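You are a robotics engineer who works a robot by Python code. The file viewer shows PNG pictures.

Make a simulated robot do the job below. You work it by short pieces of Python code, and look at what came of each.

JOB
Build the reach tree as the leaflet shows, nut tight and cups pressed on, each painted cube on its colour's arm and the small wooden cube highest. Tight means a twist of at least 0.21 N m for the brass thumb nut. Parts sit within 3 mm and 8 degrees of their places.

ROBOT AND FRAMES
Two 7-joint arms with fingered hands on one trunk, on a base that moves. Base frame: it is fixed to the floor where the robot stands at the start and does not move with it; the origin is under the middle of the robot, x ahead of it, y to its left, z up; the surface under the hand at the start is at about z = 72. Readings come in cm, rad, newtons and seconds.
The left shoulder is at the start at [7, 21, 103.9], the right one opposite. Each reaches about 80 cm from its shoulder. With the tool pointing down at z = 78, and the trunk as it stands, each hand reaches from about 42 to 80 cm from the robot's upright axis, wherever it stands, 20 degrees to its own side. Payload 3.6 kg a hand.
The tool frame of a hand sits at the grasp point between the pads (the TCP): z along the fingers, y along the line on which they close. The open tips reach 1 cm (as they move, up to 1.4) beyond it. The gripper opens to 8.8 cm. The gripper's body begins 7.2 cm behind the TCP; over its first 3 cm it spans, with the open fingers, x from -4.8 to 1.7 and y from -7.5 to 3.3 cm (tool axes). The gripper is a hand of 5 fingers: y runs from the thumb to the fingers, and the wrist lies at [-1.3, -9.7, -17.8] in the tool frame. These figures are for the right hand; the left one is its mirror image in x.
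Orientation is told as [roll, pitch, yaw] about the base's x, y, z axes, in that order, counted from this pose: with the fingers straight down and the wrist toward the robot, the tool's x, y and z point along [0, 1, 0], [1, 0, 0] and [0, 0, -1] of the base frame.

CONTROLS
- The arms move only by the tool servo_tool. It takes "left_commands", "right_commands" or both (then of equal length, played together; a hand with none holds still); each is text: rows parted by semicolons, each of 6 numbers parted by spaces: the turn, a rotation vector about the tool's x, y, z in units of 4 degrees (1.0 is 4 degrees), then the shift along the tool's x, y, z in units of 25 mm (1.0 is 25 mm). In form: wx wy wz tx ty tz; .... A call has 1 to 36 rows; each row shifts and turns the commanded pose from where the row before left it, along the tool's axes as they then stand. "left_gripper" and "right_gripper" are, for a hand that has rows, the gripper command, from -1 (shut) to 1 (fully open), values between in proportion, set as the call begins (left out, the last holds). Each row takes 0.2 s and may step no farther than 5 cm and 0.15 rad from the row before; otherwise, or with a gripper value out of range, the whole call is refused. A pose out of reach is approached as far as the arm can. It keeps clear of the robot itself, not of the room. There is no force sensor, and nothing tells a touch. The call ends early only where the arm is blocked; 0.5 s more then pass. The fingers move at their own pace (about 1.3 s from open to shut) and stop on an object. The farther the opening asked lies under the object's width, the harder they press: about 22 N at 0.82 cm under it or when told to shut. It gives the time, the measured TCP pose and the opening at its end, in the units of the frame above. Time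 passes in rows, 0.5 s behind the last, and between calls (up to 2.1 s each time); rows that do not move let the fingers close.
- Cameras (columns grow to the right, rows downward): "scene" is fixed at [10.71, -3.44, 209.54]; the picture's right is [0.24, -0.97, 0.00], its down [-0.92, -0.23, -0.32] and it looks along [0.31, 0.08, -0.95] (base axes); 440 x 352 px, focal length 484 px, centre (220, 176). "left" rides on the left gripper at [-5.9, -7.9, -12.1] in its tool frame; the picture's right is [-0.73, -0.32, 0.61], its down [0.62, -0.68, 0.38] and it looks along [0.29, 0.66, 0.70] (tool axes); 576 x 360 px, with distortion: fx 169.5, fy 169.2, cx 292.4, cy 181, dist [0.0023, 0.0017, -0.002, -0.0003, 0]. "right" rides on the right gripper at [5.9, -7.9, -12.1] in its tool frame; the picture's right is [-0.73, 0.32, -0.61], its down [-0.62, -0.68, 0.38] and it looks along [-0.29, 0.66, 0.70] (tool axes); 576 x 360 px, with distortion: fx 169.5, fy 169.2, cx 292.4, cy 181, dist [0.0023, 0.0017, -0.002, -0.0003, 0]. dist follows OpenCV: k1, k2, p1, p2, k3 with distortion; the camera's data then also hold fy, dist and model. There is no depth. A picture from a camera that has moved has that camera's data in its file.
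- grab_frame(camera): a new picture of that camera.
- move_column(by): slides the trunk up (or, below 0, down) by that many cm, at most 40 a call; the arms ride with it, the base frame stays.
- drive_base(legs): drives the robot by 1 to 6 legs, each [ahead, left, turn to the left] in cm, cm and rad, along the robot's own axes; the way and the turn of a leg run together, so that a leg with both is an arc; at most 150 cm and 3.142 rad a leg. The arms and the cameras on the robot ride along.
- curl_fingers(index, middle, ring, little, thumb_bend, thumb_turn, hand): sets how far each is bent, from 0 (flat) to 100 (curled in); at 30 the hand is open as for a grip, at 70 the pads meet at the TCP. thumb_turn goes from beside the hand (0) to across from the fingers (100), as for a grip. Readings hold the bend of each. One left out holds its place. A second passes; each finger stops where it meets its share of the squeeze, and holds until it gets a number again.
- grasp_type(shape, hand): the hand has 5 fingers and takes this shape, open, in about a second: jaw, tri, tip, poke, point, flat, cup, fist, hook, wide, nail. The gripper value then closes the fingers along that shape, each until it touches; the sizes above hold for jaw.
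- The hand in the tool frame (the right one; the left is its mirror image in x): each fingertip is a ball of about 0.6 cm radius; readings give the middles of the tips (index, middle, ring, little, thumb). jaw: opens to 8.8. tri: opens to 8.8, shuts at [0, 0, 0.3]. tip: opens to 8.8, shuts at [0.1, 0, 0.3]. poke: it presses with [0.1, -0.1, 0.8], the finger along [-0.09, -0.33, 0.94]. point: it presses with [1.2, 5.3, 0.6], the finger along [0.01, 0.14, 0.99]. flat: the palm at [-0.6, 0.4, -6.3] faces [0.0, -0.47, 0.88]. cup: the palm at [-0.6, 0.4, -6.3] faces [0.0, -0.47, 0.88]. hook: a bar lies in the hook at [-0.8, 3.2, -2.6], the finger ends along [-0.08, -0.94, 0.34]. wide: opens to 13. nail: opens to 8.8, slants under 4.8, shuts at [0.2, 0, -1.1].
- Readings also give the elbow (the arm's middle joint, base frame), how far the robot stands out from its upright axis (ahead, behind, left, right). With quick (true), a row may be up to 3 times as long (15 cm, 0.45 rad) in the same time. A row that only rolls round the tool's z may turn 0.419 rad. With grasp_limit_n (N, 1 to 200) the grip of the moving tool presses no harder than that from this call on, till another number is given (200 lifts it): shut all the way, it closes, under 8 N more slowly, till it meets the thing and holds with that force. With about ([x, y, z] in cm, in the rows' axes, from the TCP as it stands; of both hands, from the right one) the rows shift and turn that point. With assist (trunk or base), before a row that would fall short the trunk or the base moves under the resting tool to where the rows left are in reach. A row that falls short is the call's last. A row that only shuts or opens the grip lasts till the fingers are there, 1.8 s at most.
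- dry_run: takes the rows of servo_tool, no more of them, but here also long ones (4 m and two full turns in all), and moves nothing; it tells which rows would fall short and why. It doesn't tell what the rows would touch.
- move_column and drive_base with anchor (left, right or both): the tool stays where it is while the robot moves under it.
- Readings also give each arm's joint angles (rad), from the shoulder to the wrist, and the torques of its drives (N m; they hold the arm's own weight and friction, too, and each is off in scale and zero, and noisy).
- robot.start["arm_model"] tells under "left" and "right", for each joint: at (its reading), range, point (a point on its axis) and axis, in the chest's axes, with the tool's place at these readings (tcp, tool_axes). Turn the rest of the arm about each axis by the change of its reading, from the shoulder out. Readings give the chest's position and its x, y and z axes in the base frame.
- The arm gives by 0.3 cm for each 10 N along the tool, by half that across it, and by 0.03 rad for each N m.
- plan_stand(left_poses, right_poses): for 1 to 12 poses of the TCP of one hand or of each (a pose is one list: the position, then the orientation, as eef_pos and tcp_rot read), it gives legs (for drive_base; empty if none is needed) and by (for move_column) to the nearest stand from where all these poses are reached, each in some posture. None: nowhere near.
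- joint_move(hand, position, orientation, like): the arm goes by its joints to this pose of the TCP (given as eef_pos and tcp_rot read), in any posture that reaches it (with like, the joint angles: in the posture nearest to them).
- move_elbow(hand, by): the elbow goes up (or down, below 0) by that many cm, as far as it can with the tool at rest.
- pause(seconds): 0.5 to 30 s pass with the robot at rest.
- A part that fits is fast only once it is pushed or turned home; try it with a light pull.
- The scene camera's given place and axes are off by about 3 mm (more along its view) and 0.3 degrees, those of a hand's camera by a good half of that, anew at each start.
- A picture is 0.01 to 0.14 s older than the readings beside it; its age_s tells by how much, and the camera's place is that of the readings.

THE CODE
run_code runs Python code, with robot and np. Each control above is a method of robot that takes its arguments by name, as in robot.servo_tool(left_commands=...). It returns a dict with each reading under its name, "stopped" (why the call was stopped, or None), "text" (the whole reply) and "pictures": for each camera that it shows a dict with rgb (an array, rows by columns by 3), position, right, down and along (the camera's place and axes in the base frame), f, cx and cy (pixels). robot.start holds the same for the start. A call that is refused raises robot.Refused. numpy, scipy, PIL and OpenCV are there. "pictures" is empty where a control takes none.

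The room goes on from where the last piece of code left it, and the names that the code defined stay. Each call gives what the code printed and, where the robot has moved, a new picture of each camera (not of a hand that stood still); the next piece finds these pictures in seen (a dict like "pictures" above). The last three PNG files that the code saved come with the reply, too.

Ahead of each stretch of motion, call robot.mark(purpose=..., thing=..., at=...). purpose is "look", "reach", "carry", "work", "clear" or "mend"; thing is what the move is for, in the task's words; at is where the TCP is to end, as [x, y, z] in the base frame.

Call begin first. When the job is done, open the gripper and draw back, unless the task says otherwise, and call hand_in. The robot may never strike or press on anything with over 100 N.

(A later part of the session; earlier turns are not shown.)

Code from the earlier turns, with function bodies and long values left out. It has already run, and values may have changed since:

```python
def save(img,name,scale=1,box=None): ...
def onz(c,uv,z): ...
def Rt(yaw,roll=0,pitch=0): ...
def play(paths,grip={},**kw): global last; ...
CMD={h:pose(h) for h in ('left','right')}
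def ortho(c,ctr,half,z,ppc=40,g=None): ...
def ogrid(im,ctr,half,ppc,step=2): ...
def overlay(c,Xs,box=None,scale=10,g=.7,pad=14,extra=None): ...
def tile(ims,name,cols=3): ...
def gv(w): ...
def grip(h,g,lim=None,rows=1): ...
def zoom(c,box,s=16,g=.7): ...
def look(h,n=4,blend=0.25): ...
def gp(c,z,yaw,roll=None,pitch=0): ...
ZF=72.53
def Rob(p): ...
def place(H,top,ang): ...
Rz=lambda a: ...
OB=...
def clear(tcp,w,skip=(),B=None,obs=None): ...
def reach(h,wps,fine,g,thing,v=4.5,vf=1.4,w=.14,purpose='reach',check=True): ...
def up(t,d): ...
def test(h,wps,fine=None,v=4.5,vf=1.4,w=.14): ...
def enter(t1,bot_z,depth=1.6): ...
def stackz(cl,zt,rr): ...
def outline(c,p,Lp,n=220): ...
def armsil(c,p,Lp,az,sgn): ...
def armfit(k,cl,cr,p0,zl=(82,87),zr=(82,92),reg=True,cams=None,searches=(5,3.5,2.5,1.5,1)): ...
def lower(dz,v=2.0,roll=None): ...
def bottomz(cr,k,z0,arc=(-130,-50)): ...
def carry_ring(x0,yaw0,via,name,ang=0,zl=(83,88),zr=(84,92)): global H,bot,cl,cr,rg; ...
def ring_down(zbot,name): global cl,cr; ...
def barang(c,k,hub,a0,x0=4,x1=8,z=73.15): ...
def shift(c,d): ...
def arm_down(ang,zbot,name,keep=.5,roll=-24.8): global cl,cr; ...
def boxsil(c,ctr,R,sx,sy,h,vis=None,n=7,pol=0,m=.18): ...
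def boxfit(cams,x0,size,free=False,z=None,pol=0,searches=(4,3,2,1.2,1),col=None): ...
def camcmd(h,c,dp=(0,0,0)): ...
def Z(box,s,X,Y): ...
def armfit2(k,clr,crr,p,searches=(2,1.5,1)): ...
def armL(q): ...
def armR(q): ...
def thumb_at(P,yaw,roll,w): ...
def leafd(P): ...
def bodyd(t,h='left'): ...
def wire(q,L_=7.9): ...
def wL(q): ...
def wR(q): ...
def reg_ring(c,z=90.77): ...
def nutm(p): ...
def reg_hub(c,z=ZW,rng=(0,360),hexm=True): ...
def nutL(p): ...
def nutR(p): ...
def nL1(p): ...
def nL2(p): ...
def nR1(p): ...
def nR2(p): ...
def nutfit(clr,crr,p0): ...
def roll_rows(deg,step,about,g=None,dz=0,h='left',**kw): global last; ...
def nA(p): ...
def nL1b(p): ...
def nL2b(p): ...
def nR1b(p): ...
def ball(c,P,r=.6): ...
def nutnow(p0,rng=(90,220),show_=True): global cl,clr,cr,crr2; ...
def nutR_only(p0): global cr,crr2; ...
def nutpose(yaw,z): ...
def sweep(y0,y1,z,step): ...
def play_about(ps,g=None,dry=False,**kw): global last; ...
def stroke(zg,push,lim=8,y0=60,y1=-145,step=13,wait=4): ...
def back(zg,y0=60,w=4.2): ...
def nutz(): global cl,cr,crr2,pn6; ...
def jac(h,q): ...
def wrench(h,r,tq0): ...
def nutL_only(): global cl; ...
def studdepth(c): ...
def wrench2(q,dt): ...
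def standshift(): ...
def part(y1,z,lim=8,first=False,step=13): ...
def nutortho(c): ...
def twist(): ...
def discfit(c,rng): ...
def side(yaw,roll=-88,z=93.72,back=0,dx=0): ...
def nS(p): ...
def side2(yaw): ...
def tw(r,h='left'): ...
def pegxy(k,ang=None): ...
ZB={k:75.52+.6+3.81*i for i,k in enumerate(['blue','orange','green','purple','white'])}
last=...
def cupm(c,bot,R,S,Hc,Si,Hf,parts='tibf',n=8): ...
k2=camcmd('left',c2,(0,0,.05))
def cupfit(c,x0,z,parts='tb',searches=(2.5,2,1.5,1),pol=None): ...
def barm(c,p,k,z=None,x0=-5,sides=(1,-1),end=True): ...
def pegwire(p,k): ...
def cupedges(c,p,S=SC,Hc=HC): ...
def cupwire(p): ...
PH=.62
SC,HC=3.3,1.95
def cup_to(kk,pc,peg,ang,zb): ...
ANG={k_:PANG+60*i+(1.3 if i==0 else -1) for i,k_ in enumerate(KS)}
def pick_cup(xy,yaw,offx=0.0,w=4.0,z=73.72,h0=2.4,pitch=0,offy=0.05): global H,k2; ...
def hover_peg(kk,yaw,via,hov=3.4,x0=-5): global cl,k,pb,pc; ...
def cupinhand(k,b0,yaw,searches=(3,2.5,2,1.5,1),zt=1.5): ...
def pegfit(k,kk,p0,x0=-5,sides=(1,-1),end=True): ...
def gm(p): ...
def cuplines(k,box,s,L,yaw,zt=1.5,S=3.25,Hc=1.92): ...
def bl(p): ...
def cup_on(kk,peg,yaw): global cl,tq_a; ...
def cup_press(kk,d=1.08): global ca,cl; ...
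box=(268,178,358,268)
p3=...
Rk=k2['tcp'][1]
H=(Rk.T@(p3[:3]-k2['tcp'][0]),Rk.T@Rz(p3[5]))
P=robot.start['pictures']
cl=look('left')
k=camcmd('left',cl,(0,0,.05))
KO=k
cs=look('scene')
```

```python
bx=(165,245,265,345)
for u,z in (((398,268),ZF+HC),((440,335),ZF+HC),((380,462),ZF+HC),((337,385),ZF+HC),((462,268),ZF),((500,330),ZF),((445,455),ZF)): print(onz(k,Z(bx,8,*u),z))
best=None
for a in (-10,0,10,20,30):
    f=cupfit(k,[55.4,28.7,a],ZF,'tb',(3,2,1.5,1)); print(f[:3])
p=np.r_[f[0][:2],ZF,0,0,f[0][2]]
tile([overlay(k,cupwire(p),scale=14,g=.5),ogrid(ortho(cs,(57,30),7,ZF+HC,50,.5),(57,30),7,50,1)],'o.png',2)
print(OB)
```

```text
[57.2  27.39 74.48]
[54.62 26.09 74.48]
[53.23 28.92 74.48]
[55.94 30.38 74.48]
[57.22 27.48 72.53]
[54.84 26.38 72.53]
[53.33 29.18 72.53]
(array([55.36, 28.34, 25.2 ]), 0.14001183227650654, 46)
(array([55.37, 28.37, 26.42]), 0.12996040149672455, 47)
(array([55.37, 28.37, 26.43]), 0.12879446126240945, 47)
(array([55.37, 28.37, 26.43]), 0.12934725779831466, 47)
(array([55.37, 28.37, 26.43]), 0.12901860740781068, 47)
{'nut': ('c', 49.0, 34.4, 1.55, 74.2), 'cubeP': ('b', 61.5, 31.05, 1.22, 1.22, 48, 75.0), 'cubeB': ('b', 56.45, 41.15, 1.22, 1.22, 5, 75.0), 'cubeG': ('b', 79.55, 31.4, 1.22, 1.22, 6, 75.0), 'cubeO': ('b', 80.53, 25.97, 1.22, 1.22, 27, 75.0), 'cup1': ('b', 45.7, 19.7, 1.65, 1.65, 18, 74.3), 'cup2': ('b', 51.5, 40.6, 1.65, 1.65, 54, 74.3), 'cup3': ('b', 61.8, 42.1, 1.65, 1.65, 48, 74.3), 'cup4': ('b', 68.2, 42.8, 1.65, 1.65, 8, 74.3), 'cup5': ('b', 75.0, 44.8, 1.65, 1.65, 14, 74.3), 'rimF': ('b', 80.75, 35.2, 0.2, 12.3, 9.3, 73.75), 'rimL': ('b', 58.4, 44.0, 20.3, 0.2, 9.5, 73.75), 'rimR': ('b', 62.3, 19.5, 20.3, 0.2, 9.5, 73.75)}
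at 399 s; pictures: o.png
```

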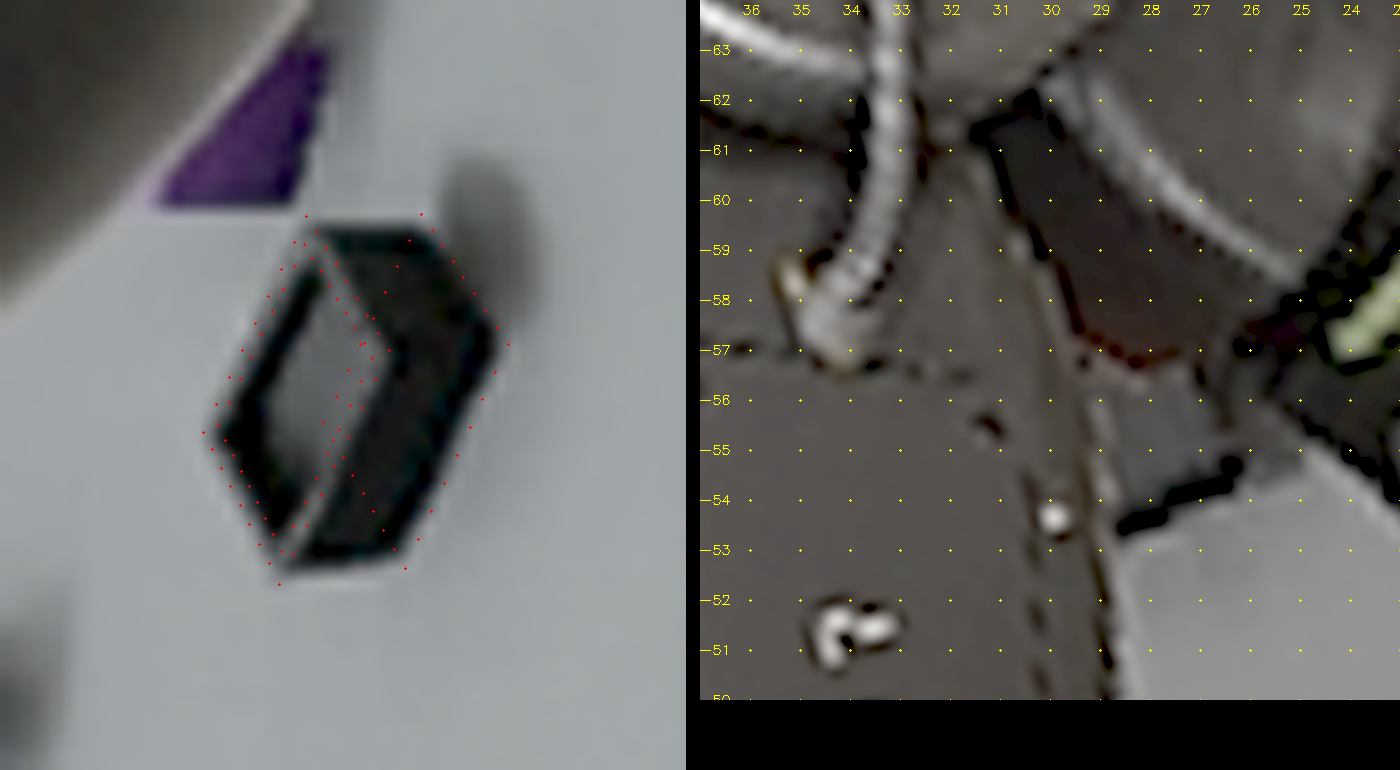

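```python
for n in ('nut','cup1','cup2','cup3'): OB.pop(n,None)
Po=pegxy('orange',ANG['orange'])-[.2,.03]
pbo=pegfit(KO,'orange',np.r_[Po,168.5])
tile([overlay(KO,pegwire(pbo,'orange'),scale=14,g=.7,box=(305,190,360,250),extra=barm(KO,pbo,'orange')[0]),ogrid(ortho(KO,Po,3,ZB['orange']+PH,140,.8),Po,3,140,1)],'o.png',2)
c3xy=np.array([55.35,28.3])
for y in (26,-64):
    t=gp(c3xy,73.5,y,0); print(y,clear(t,4.0)); A=[(np.array([47.,10,86]),Rt(-9+(y+9)*.35,0)),(np.array([53.,23,82]),Rt(-9+(y+9)*.85,0)),up(t,4.5)]; ps=test('left',A,[t])
```

```text
bar (array([ 45.1 ,  -1.08, 172.26]), 0.1337262954169563, 40)
26 (1.0, 'cubeP', 13)
13 every row is in reach
-64 (2.33, 'cubeP', 19)
13 every row is in reach
at 399 s; pictures: scene, o.png
```

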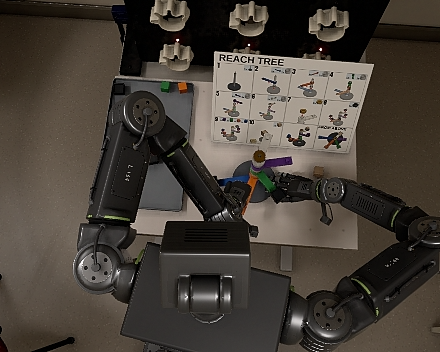

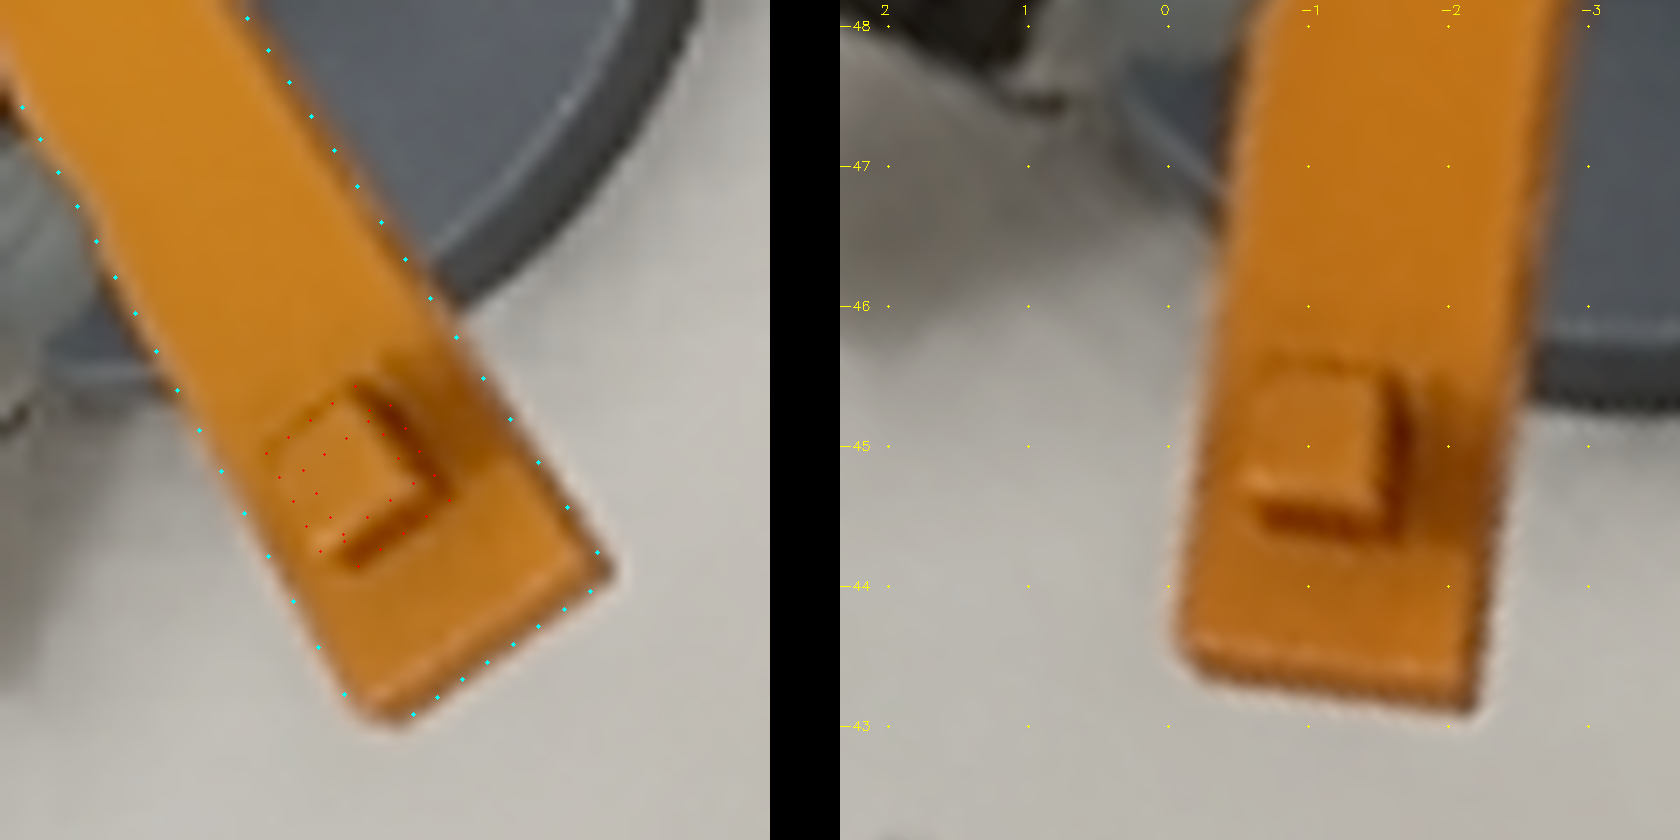

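```python
PEG={'orange':np.array([45.10,-1.08])}
y=26; t=gp(c3xy,73.72,y,0); A=[(np.array([47.,10,86]),Rt(-9+(y+9)*.35,0)),(np.array([53.,23,82]),Rt(-9+(y+9)*.85,0)),up(t,4.5)]
r=reach('left',A,[up(t,2.4)],gv(4.2),'dropped cup',vf=1.6,purpose='mend')
cl=look('left'); k=camcmd('left',cl,(0,0,.05)); f=cupfit(k,[*c3xy,26],ZF,'tb',(4,3,2,1.5,1)); print(f[:3])
p=np.r_[f[0][:2],ZF,0,0,f[0][2]]
tile([overlay(k,cupwire(p),scale=10,g=.5),ogrid(ortho(k,c3xy,4,ZF+HC,100,.5),c3xy,4,100,1)],'o.png',2)
```

```text
11 rows: every row is in reach
left pos [55.65 28.17 76.61] rpy [-0.3 -0.1 26.1] err [ 0.26 -0.15  0.19] [-0.2 -0.2  0.1] open 4.16 q [ 1.38  1.03 -2.15  2.04  0.36 -1.15  2.  ]
t 402.1 stopped None chest [10.98, -0.01, 116.25]
  elbow [34.96, 46.09, 111.29] tips [[-0.74, 2.65, 0.31], [0.76, 2.67, 0.29], [0.02, -2.76, 0.35]]
left cam-pose vs cmd [ 0.26  0.12 -0.02] [-0.24 -0.13  0.02]
(array([55.54, 28.56, 25.38]), 0.187253027050912, 45)
at 402 s; pictures: scene, left, o.png
```

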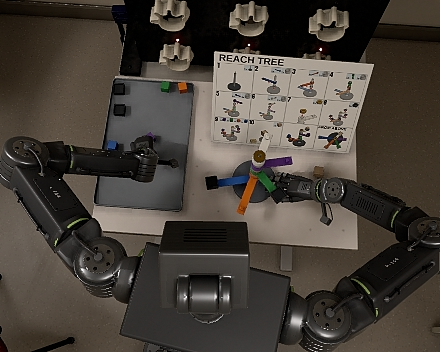

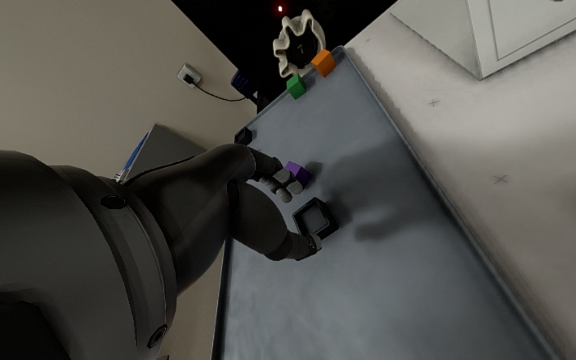

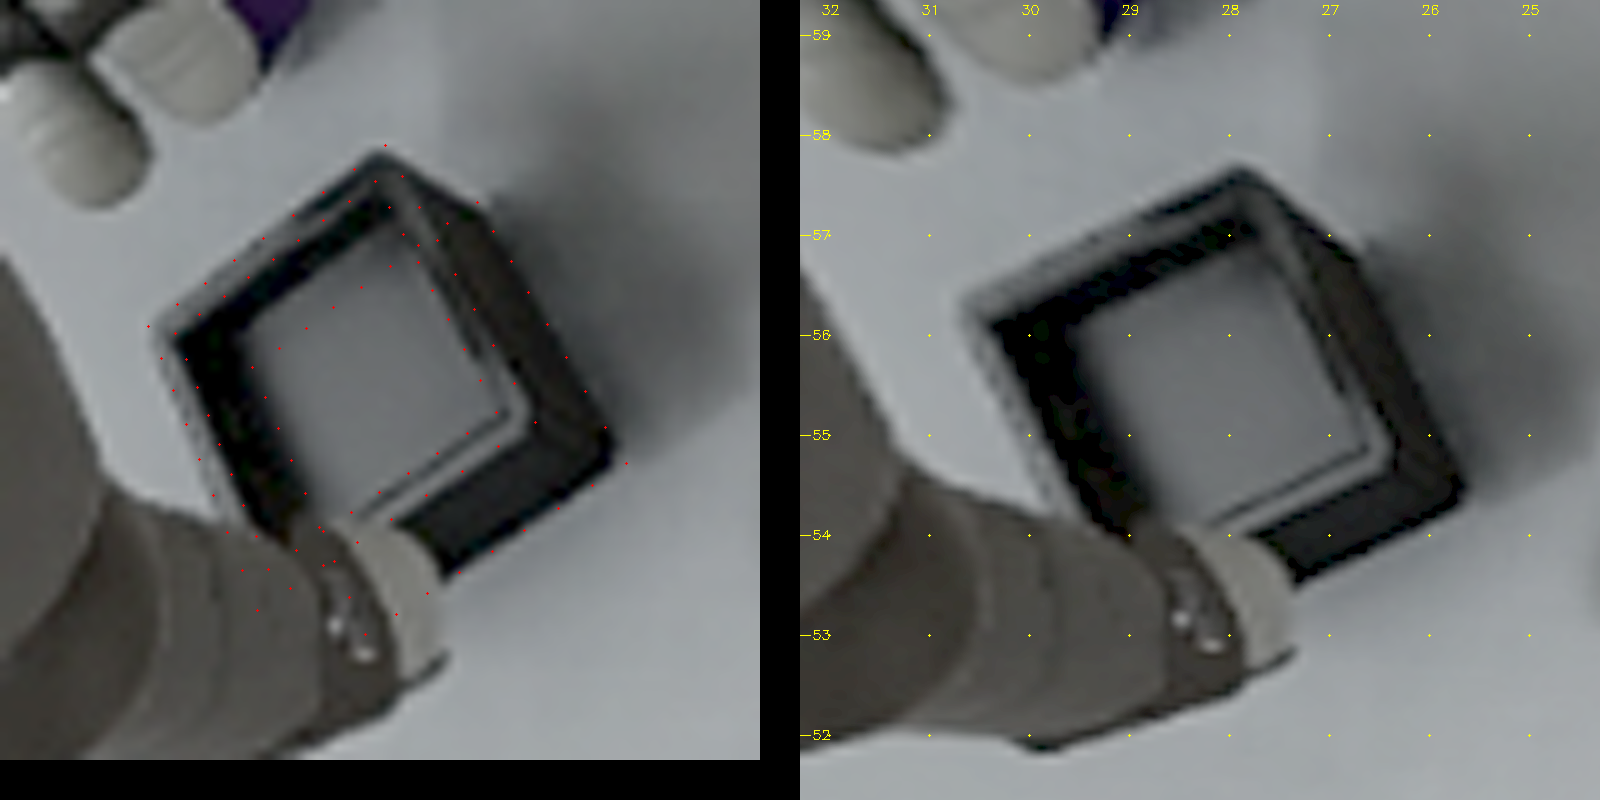

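```python
r=pick_cup(np.array([55.54,28.53]),25.5,0.0,4.2,z=73.47,h0=2.65,lim=6)
robot.mark(purpose='carry',thing='cup for the orange arm',at=[round(float(v),1) for v in up(CMD['left'],1.5)[0]])
r=play({'left':[up(CMD['left'],.7),up(CMD['left'],1.5)]}); print(r['left_fingertips'])
ka=camcmd('left',look('left',2),(0,0,.05))
box=(268,178,358,268); tile([zoom(k2,box,10,.5),zoom(ka,box,10,.5)],'o.png',2)
```

```text
left pos [55.78 28.33 73.74] rpy [-0.3 -0.1 25.5] err [ 0.29 -0.18 -0.03] [-0.3 -0.2 -0. ] open 4.16 q [ 1.31  0.99 -2.14  1.97  0.31 -1.11  2.04]
t 403.1 stopped None chest [10.99, -0.0, 116.25]
   [[-0.74, 2.65, 0.31], [0.76, 2.67, 0.29], [0.02, -2.76, 0.35]]
left pos [55.73 28.37 73.72] rpy [-0.3 -0.1 25.5] err [ 0.24 -0.14 -0.05] [-0.3 -0.2 -0. ] open 2.98 q [ 1.31  0.99 -2.14  1.97  0.31 -1.11  2.04]
t 404.6 stopped None chest [10.98, -0.0, 116.25]
  tips [[-0.64, 1.98, 0.27], [0.72, 2.03, 0.26], [2.04, -0.51, -5.13], [3.1, -0.57, -5.53], [0.0, -2.16, 0.19]]
left cam-pose vs cmd [ 0.32  0.1  -0.04] [-0.26 -0.21 -0.05]
  H [0.   0.2  1.29]
left pos [55.67 28.38 75.21] rpy [-0.3 -0.1 25.5] err [ 0.18 -0.13 -0.06] [-0.3 -0.2 -0. ] open 2.98 q [ 1.34  1.02 -2.13  2.01  0.34 -1.13  2.01]
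t 405.6 stopped None chest [10.98, 0.01, 116.25]
[[-0.64, 1.98, 0.27], [0.72, 2.03, 0.26], [2.16, -0.41, -5.43], [3.16, -0.49, -5.91], [0.0, -2.16, 0.19]]
left cam-pose vs cmd [ 0.25 -0.01 -0.  ] [-0.22 -0.24  0.02]
at 406 s; pictures: scene, left, o.png
```

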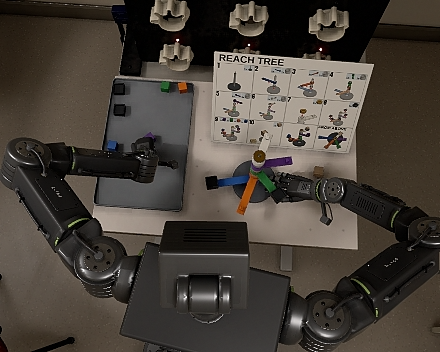

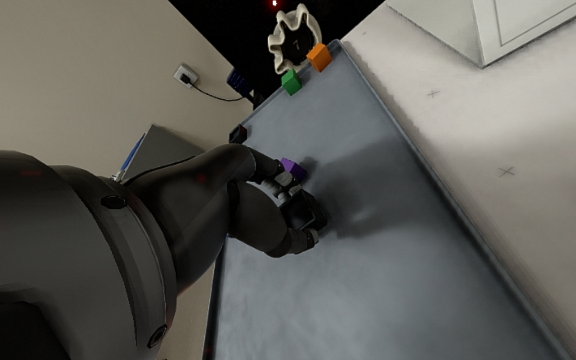

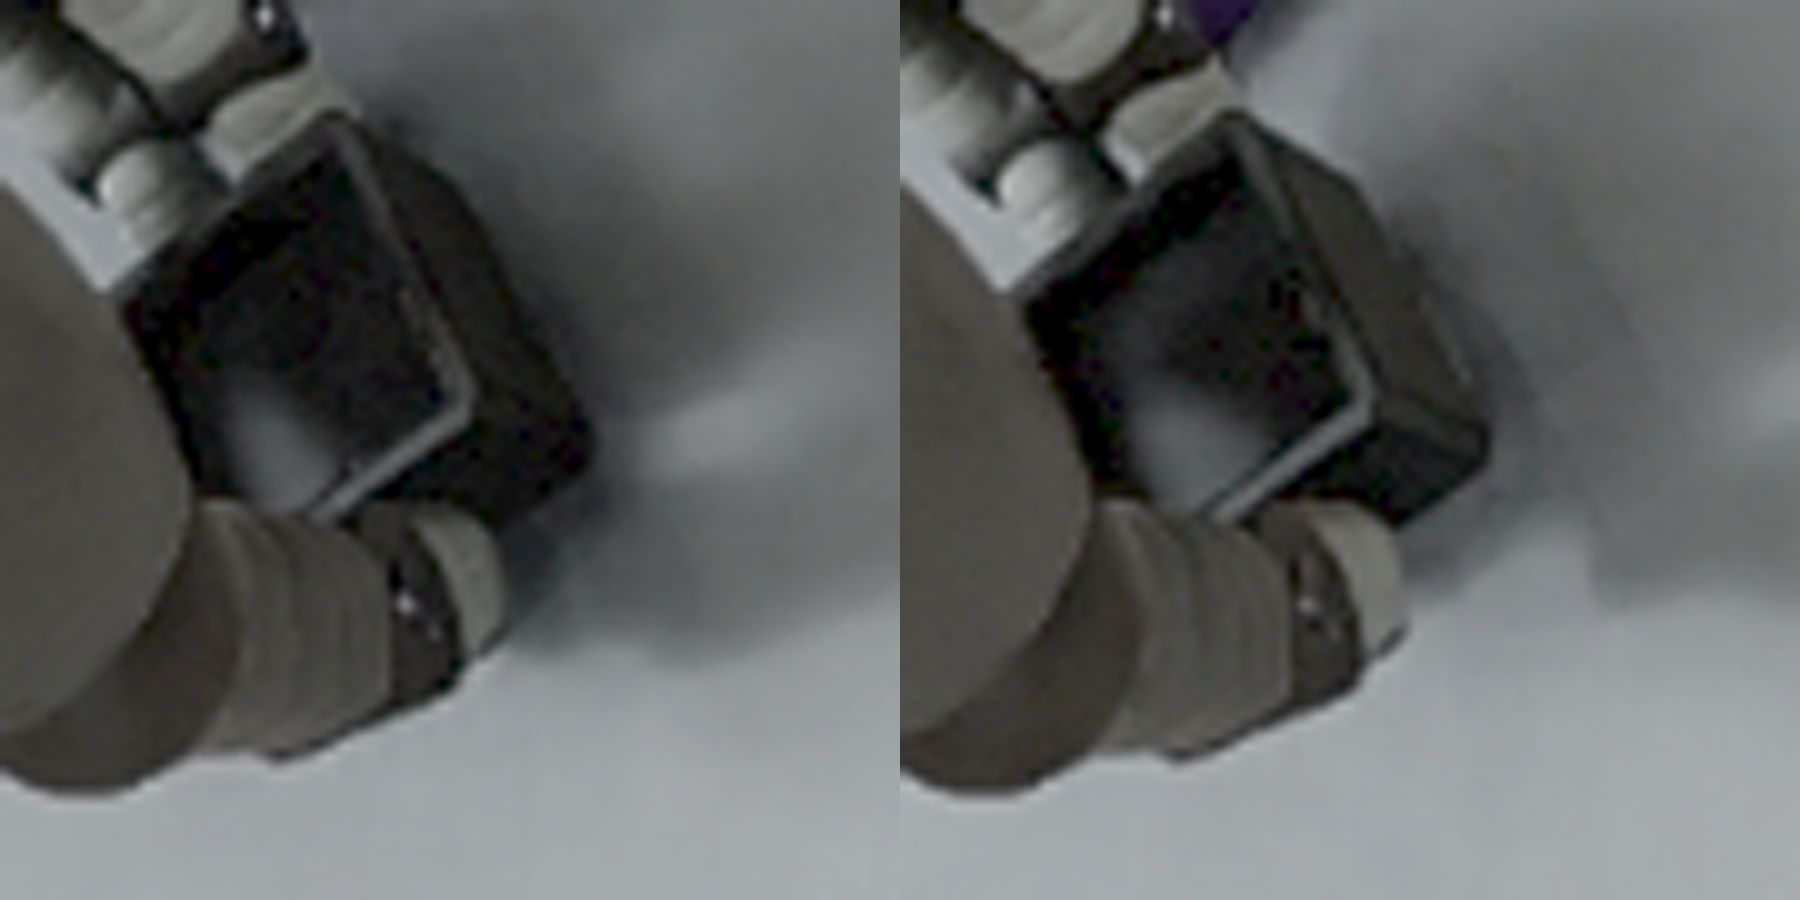

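```python
kb=camcmd('left',look('left',4),(0,0,.05)); tile([zoom(ka,box,10,.5),zoom(kb,box,10,.5)],'o.png',2)
zt=k2['tcp'][0][2]-ZF; print(zt)
pa=cupinhand(kb,kb['tcp'][0],25.5,zt=zt)
p3=cuplines(kb,box,10,{'ft':[(112,292),(320,118)],'sb':[(460,185),(590,425)],'nb':[(588,465),(505,525)],'st':[(360,150),(472,380)],'nt':[(460,428),(345,510)],'up':[(350,115),(450,175)]},25.5,zt=zt)
```

```text
left cam-pose vs cmd [ 0.25 -0.01 -0.  ] [-0.22 -0.24  0.02]
1.289999999999992
cup (array([55.47, 28.62, 74.03,  0.86,  1.45, 26.63]), 0.1426820123598256, 50) in tool [0.12 0.02 1.29]
cup [55.54 28.55 74.03 -0.99 -1.29 24.54] in tool [0.02 0.06 1.29] tilt in tool [-0.74 -1.45  0.  ] res [-0.1  0.1 -0.2  0.  -0.1  0.2 -0.1 -0.1  0.1 -0.   0.4 -0.  -0.  -0.1]
at 406 s; pictures: o.png
```

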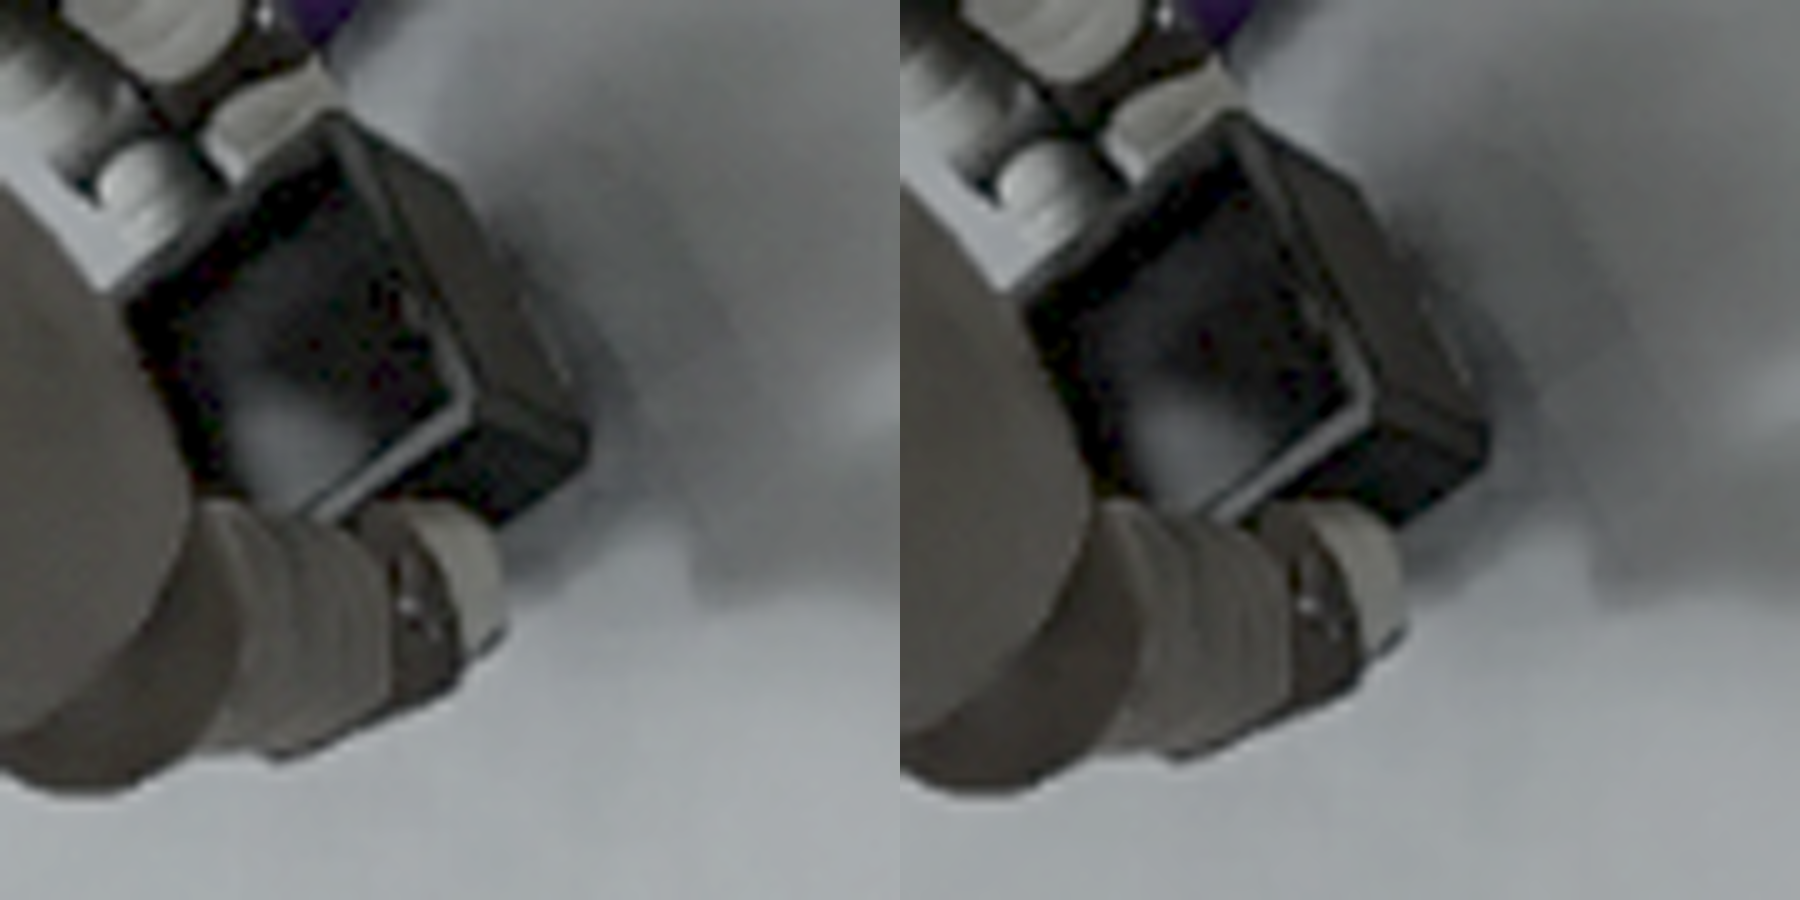

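```python
Rk=kb['tcp'][1]; H=(np.array([0.06,0.04,1.29]),Rk.T@Rz(25.5))
W=[place(H,(55,26.5,78),23),place(H,(50,15,82.5),8),place(H,(46,3,83.2),-6),place(H,(*PEG['orange'],ZB['orange']+PH+2.0),-9)]
r=reach('left',W,None,None,'cup for the orange arm',v=3.2,purpose='carry')
cl=look('left'); k=camcmd('left',cl,(0,0,.05)); print(k['tcp'][0]+k['tcp'][1]@H[0])
pb=np.r_[PEG['orange'],171]
tile([zoom(k,box,10,.5),overlay(k,pegwire(pb,'orange'),scale=10,g=.5,box=(280,185,370,275),extra=barm(k,pb,'orange')[0])],'o.png',2)
```

```text
12 rows: every row is in reach
left pos [45.11 -1.28 83.94] rpy [-0.3 -0.5 -9.1] err [ 0.06 -0.15  0.1 ] [-0.3 -0.4 -0.1] open 2.93 q [ 1.7   0.11 -2.23  2.3   0.64 -1.4   2.3 ]
t 408.7 stopped None chest [10.96, -0.09, 115.5]
  elbow [48.35, 21.8, 117.95] tips [[-0.64, 1.98, 0.27], [0.72, 2.03, 0.26], [0.0, -2.16, 0.19]]
left cam-pose vs cmd [ 0.19 -0.1   0.  ] [-0.22 -0.3   0.01]
[45.1  -1.08 82.6 ]
at 409 s; pictures: scene, left, o.png
```

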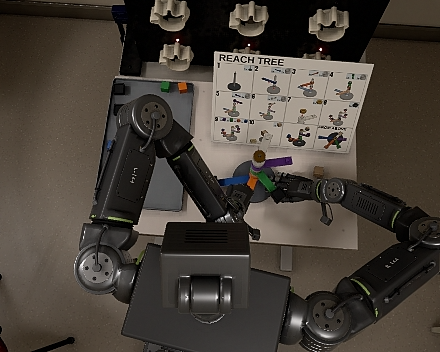

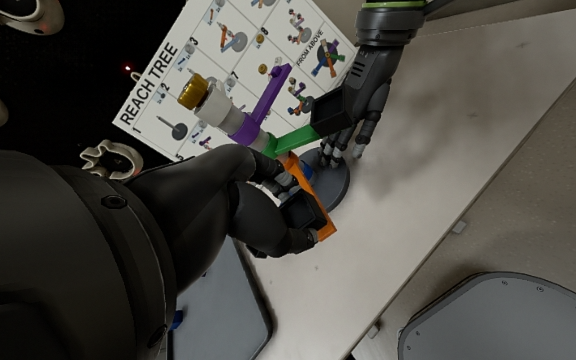

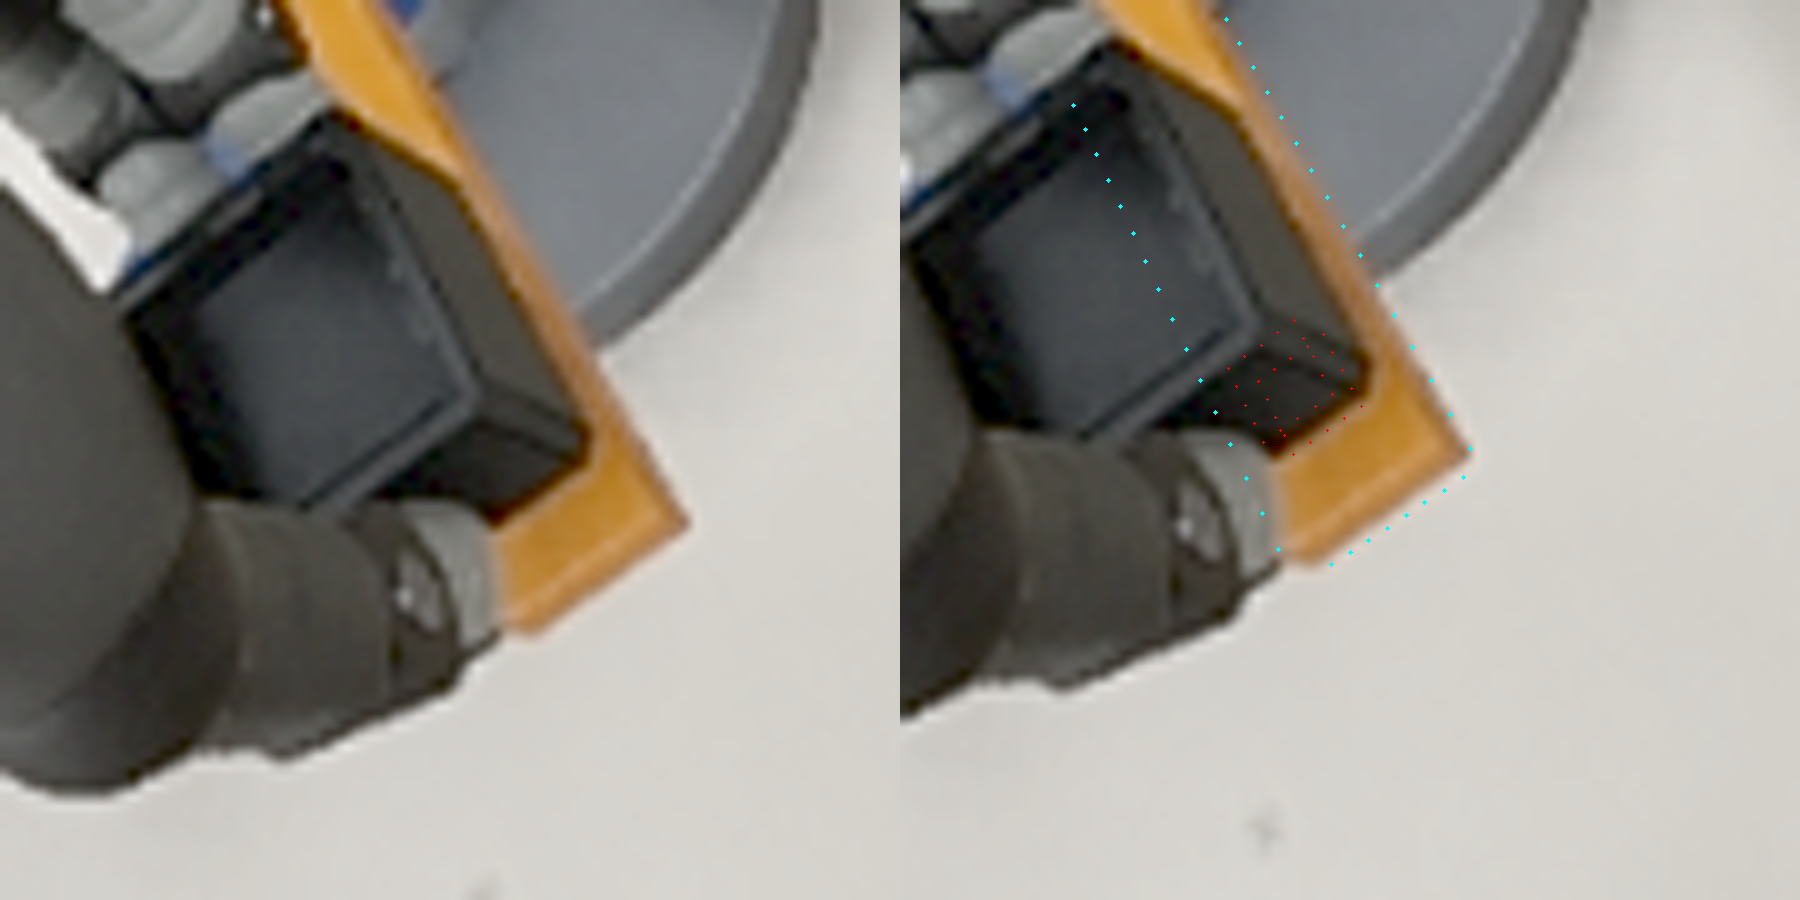

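```python
zb=ZB['orange']-.6
a=onz(KO,Z((305,190),14,617,573),zb); b=onz(k,Z(box,10,691,521),zb); print(a,b,b-a)
a2=onz(KO,Z((305,190),14,405,728),zb); b2=onz(k,Z(box,10,535,636),zb); print(a2,b2,b2-a2)
pc=cupinhand(k,k['tcp'][0]+k['tcp'][1]@H[0],-9,zt=1.29)
pcl=cuplines(k,box,10,{'ft':[(112,292),(320,118)],'sb':[(462,185),(590,425)],'nb':[(588,465),(500,525)],'st':[(360,150),(474,380)],'nt':[(460,425),(345,505)],'up':[(350,115),(450,175)]},-9,zt=1.29)
```

```text
[43.56 -1.98 79.33] [43.73 -1.93 79.33] [0.17 0.05 0.  ]
[43.79  0.07 79.33] [43.96  0.14 79.33] [0.17 0.07 0.  ]
cup (array([45.12, -1.05, 82.6 ,  0.47,  0.14, -8.64]), 0.10135116570237657, 45) in tool [0.1  0.05 1.29]
cup [45.12 -1.13 82.6  -1.44 -0.18 -9.84] in tool [0.02 0.06 1.29] tilt in tool [-0.4 -1.4 -0. ] res [-0.1  0.  -0.1  0.   0.  -0.  -0.2  0.   0.1 -0.1  0.2 -0.  -0.1 -0. ]
at 409 s; pictures: none, as the robot has not moved
```

```python
pc=np.array([45.12,-1.08,82.6,0,0,-9.1]); PEG['orange']=np.array([45.27,-1.02])
ok=cup_on('orange',PEG['orange'],-9); print(ok); save(zoom(cl,box,10,.5),'o.png')
```

```text
left pos [45.58 -1.27 81.46] rpy [-0.2 -0.5 -9. ] err [ 0.38 -0.2  -0.01] [-0.1 -0.4 -0.1] open 2.29 q [ 1.64  0.1  -2.27  2.25  0.58 -1.39  2.31]
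t 410.5 stopped None chest [10.97, -0.1, 115.48]
   [[-0.78, 1.72, 0.39], [0.7, 1.75, 0.34], [0.02, -2.26, 0.28]] [ 9.15  0.27  4.1   1.09  0.17  0.34 -0.08] ez -0.01 was 0.1
left cam-pose vs cmd [ 0.14 -0.14  0.16] [-0.13 -0.3  -0.02]
True
at 411 s; pictures: scene, left, o.png
```

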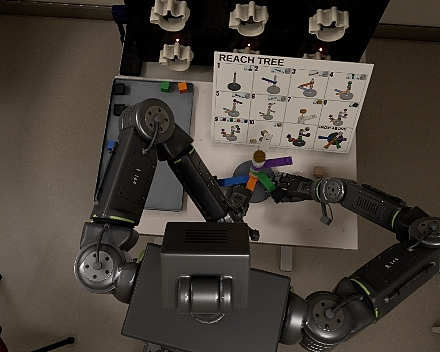

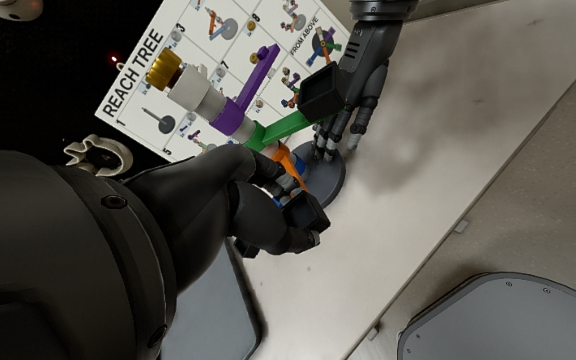

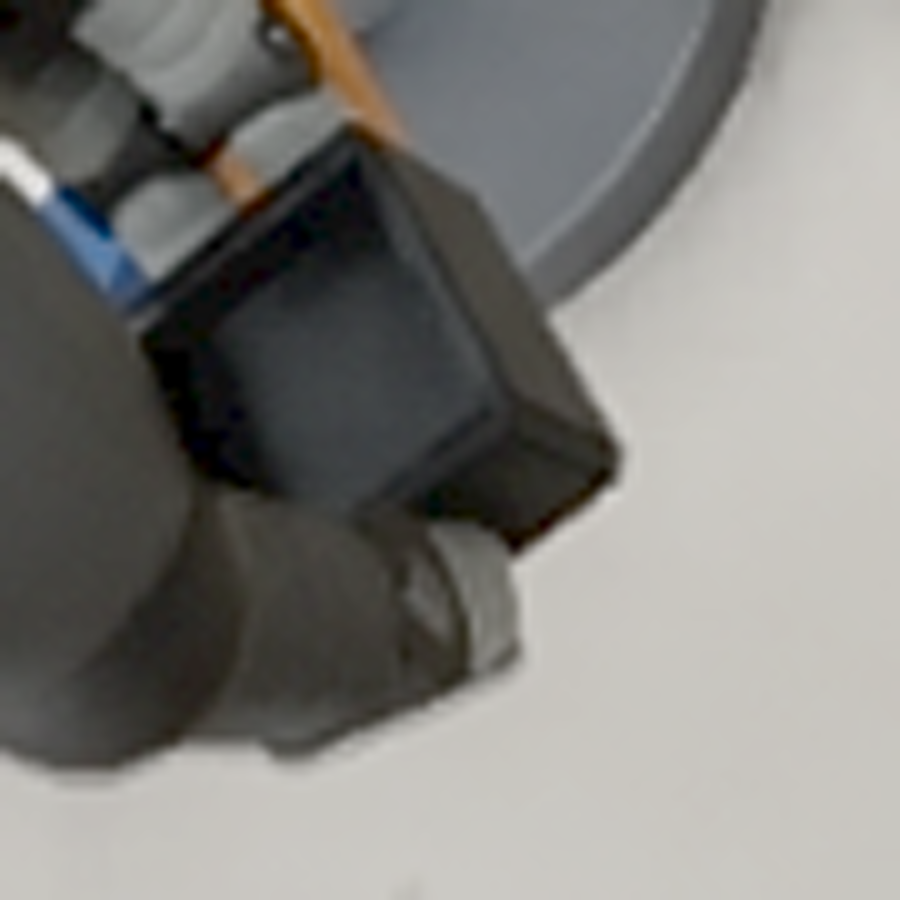

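```python
k=camcmd('left',cl,(0,0,.05)); L={'ft':[(135,315),(345,125)],'sb':[(478,200),(618,450)],'nb':[(615,480),(520,550)],'st':[(385,160),(520,400)],'nt':[(505,430),(400,510)],'up':[(365,128),(470,192)]}
for zt in (1.0,1.29,1.6): cuplines(k,box,10,L,-9,zt=zt)
print(k['tcp'][0]); print({a:last[a] for a in last if 'left' in a and ('finger' in a or 'bend' in a or 'grip' in a)})
cr=look('right'); save(zoom(cr,(220,0,460,130),6,.5),'o.png')
```

```text
cup [44.76 -1.18 80.52  0.66  0.11 -6.83] in tool [-0.17 -0.42  1.  ] tilt in tool [0.21 0.64 0.  ] res [-1.1 -0.3  0.1 -0.8 -0.6 -0.6  0.3  0.2  0.1  0.1 -0.   0.3  0.   0. ]
cup [44.95 -1.12 80.23  0.36 -0.45 -7.33] in tool [-0.09 -0.24  1.29] tilt in tool [-0.39  0.42  0.  ] res [-0.6  0.3  0.  -0.7 -0.2 -0.1  0.1  0.2  0.   0.1  0.1  0.2  0.  -0. ]
cup [45.16 -1.06 79.92  0.07 -0.98 -7.85] in tool [ 0.01 -0.05  1.6 ] tilt in tool [-0.96  0.22  0.  ] res [-0.2  0.9 -0.  -0.6  0.3  0.4 -0.   0.3 -0.   0.1  0.2  0.2  0.  -0. ]
[45.2  -1.07 81.52]
{'left_bend': [59.0, 59.0, 95.0, 96.0, 57.0, 100.0], 'left_fingertips': [[-0.78, 1.72, 0.39], [0.7, 1.75, 0.34], [2.15, -0.63, -4.59], [3.12, -0.65, -5.19], [0.02, -2.26, 0.28]]}
right cam-pose vs cmd [0.14 0.22 0.75] [ 2.12 -0.82 -0.06]
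at 411 s; pictures: o.png
```

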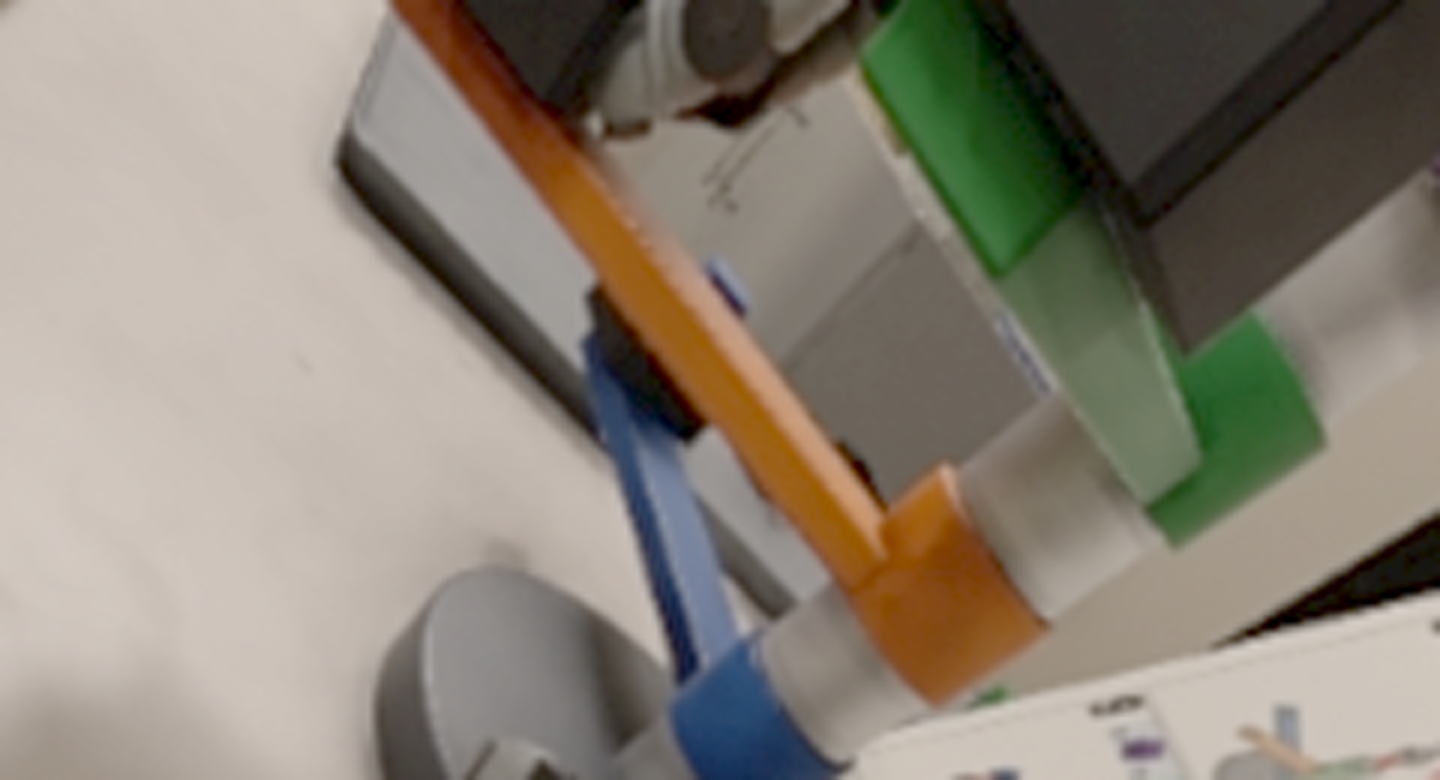

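```python
robot.mark(purpose='clear',thing='cup on the orange arm',at=[round(float(v),1) for v in CMD['left'][0]])
r=grip('left',gv(4.2)); COR=camcmd('left',look('left',3),(0,0,.05))
save(zoom(COR,box,10,.5),'o.png')
c4xy=np.array([68.2,42.9]); y=8; t=gp(c4xy,73.47,y,0); print(clear(t,4.2,skip=('cup4',)),bodyd(t))
A=[up(CMD['left'],3.5),(np.array([49.,12,86.5]),Rt(-5,0)),(np.array([63.,36,82]),Rt(6,0)),up(t,4.8)]; ps=test('left',A,[t])
```

```text
left pos [45.57 -1.28 81.43] rpy [-0.2 -0.5 -9. ] err [ 0.37 -0.21 -0.04] [-0.1 -0.4 -0.1] open 4.07 q [ 1.64  0.1  -2.27  2.24  0.58 -1.39  2.31]
t 411.7 stopped None chest [10.95, -0.08, 115.5]
  tips [[-0.8, 2.74, 0.39], [0.71, 2.67, 0.31], [2.15, -0.63, -4.68], [3.12, -0.65, -5.19], [-0.04, -2.68, 0.18]]
left cam-pose vs cmd [ 0.33 -0.18 -0.06] [-0.13 -0.34 -0.04]
(1.24, 'rimL', 11) {'cam': np.float64(24.2), 'wrist': np.float64(32.4), 'palm': np.float64(30.5), 'thumb': np.float64(29.1), 'knuck': np.float64(30.5)}
18 every row is in reach
at 412 s; pictures: scene, left, o.png
```

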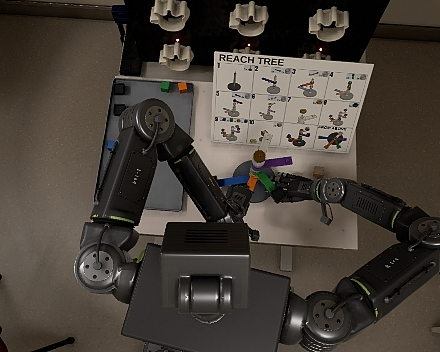

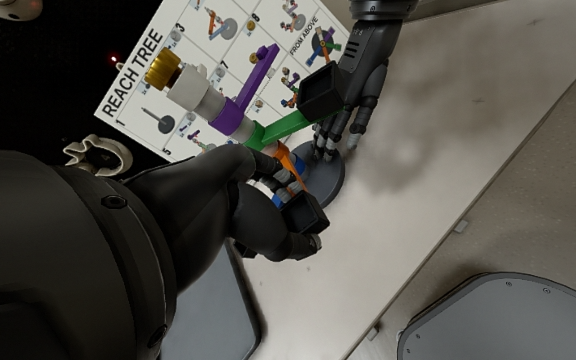

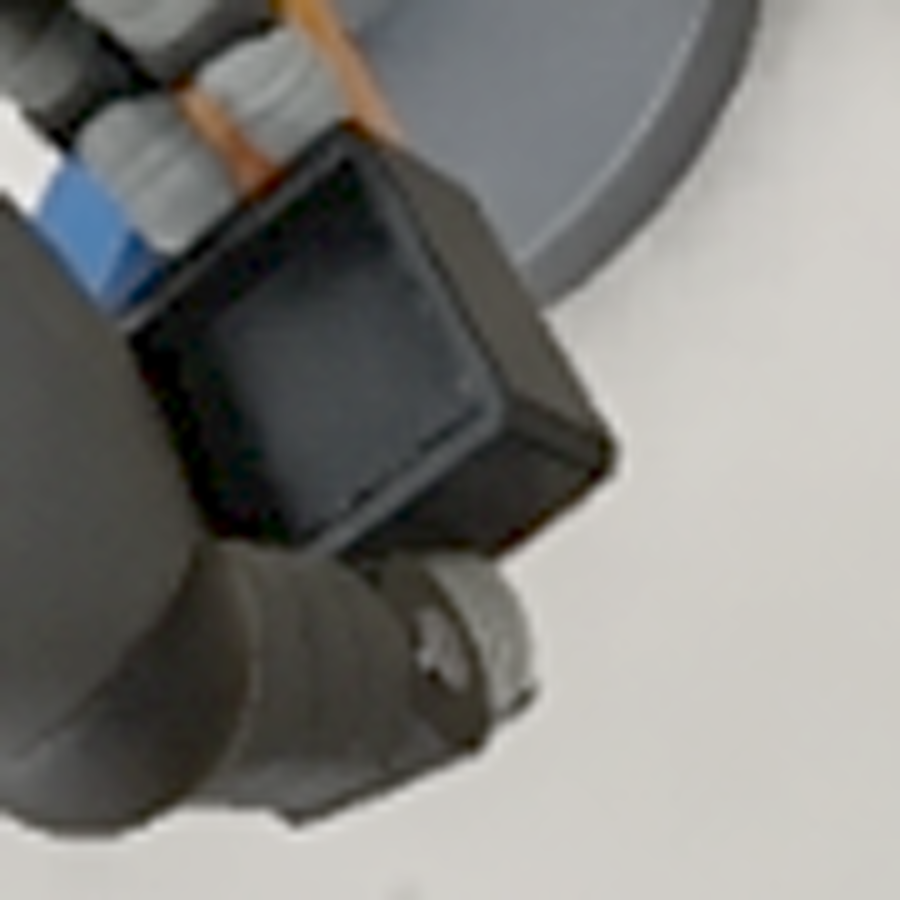

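```python
r=reach('left',A,[up(t,2.65)],None,'cup',vf=1.6)
cl=look('left'); k=camcmd('left',cl,(0,0,.05)); f=cupfit(k,[*c4xy,8],ZF,'tb',(4,3,2,1.5,1)); print(f[:3])
p=np.r_[f[0][:2],ZF,0,0,f[0][2]]
tile([overlay(k,cupwire(p),scale=10,g=.5),ogrid(ortho(k,c4xy+[2.5,0],6,ZF+HC,80,.5),c4xy+[2.5,0],6,80,1)],'o.png',2)
```

```text
16 rows: every row is in reach
left pos [68.54 42.88 76.44] rpy [-0.1 -0.1  8.1] err [ 0.29 -0.03  0.02] [-0.1 -0.1  0.1] open 4.05 q [ 1.43  1.03 -2.12  1.31  1.   -0.38  0.98]
t 415.5 stopped None chest [10.95, 0.03, 115.88]
  elbow [35.54, 45.82, 111.7] tips [[-0.8, 2.74, 0.39], [0.71, 2.67, 0.31], [-0.04, -2.68, 0.18]]
left cam-pose vs cmd [0.2  0.11 0.05] [-0.2  -0.02  0.03]
Traceback (most recent call last):
  File "code214", line 2, in <module>
    cl=look('left'); k=camcmd('left',cl,(0,0,.05)); f=cupfit(k,[*c4xy,8],ZF,'tb',(4,3,2,1.5,1)); print(f[:3])
                                                      ~~~~~~^^^^^^^^^^^^^^^^^^^^^^^^^^^^^^^^^^^
  File "code178", line 7, in cupfit
    return fit([(c,lambda p:cupm(c,np.r_[p[:2],z],Rz(p[2]),SC,HC,2.75,1.15,parts))],x0,searches,fs=.4,ming=1.5)
  File "code20", line 37, in fit
    r=least_squares(res,x,loss='cauchy',f_scale=fs); x=r.x
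  File "code20", line 34, in res
    r=[(np.sum((proj(c,fn(x)[0])-e)*n,1)*w)[ok] for (c,fn),(e,n,ok,w) in zip(items,obs)]
                ~~~~~~~~~~~~~~~~^~
ValueError: operands could not be broadcast together with shapes (40,2) (48,2)
at 415 s; pictures: scene, left
```

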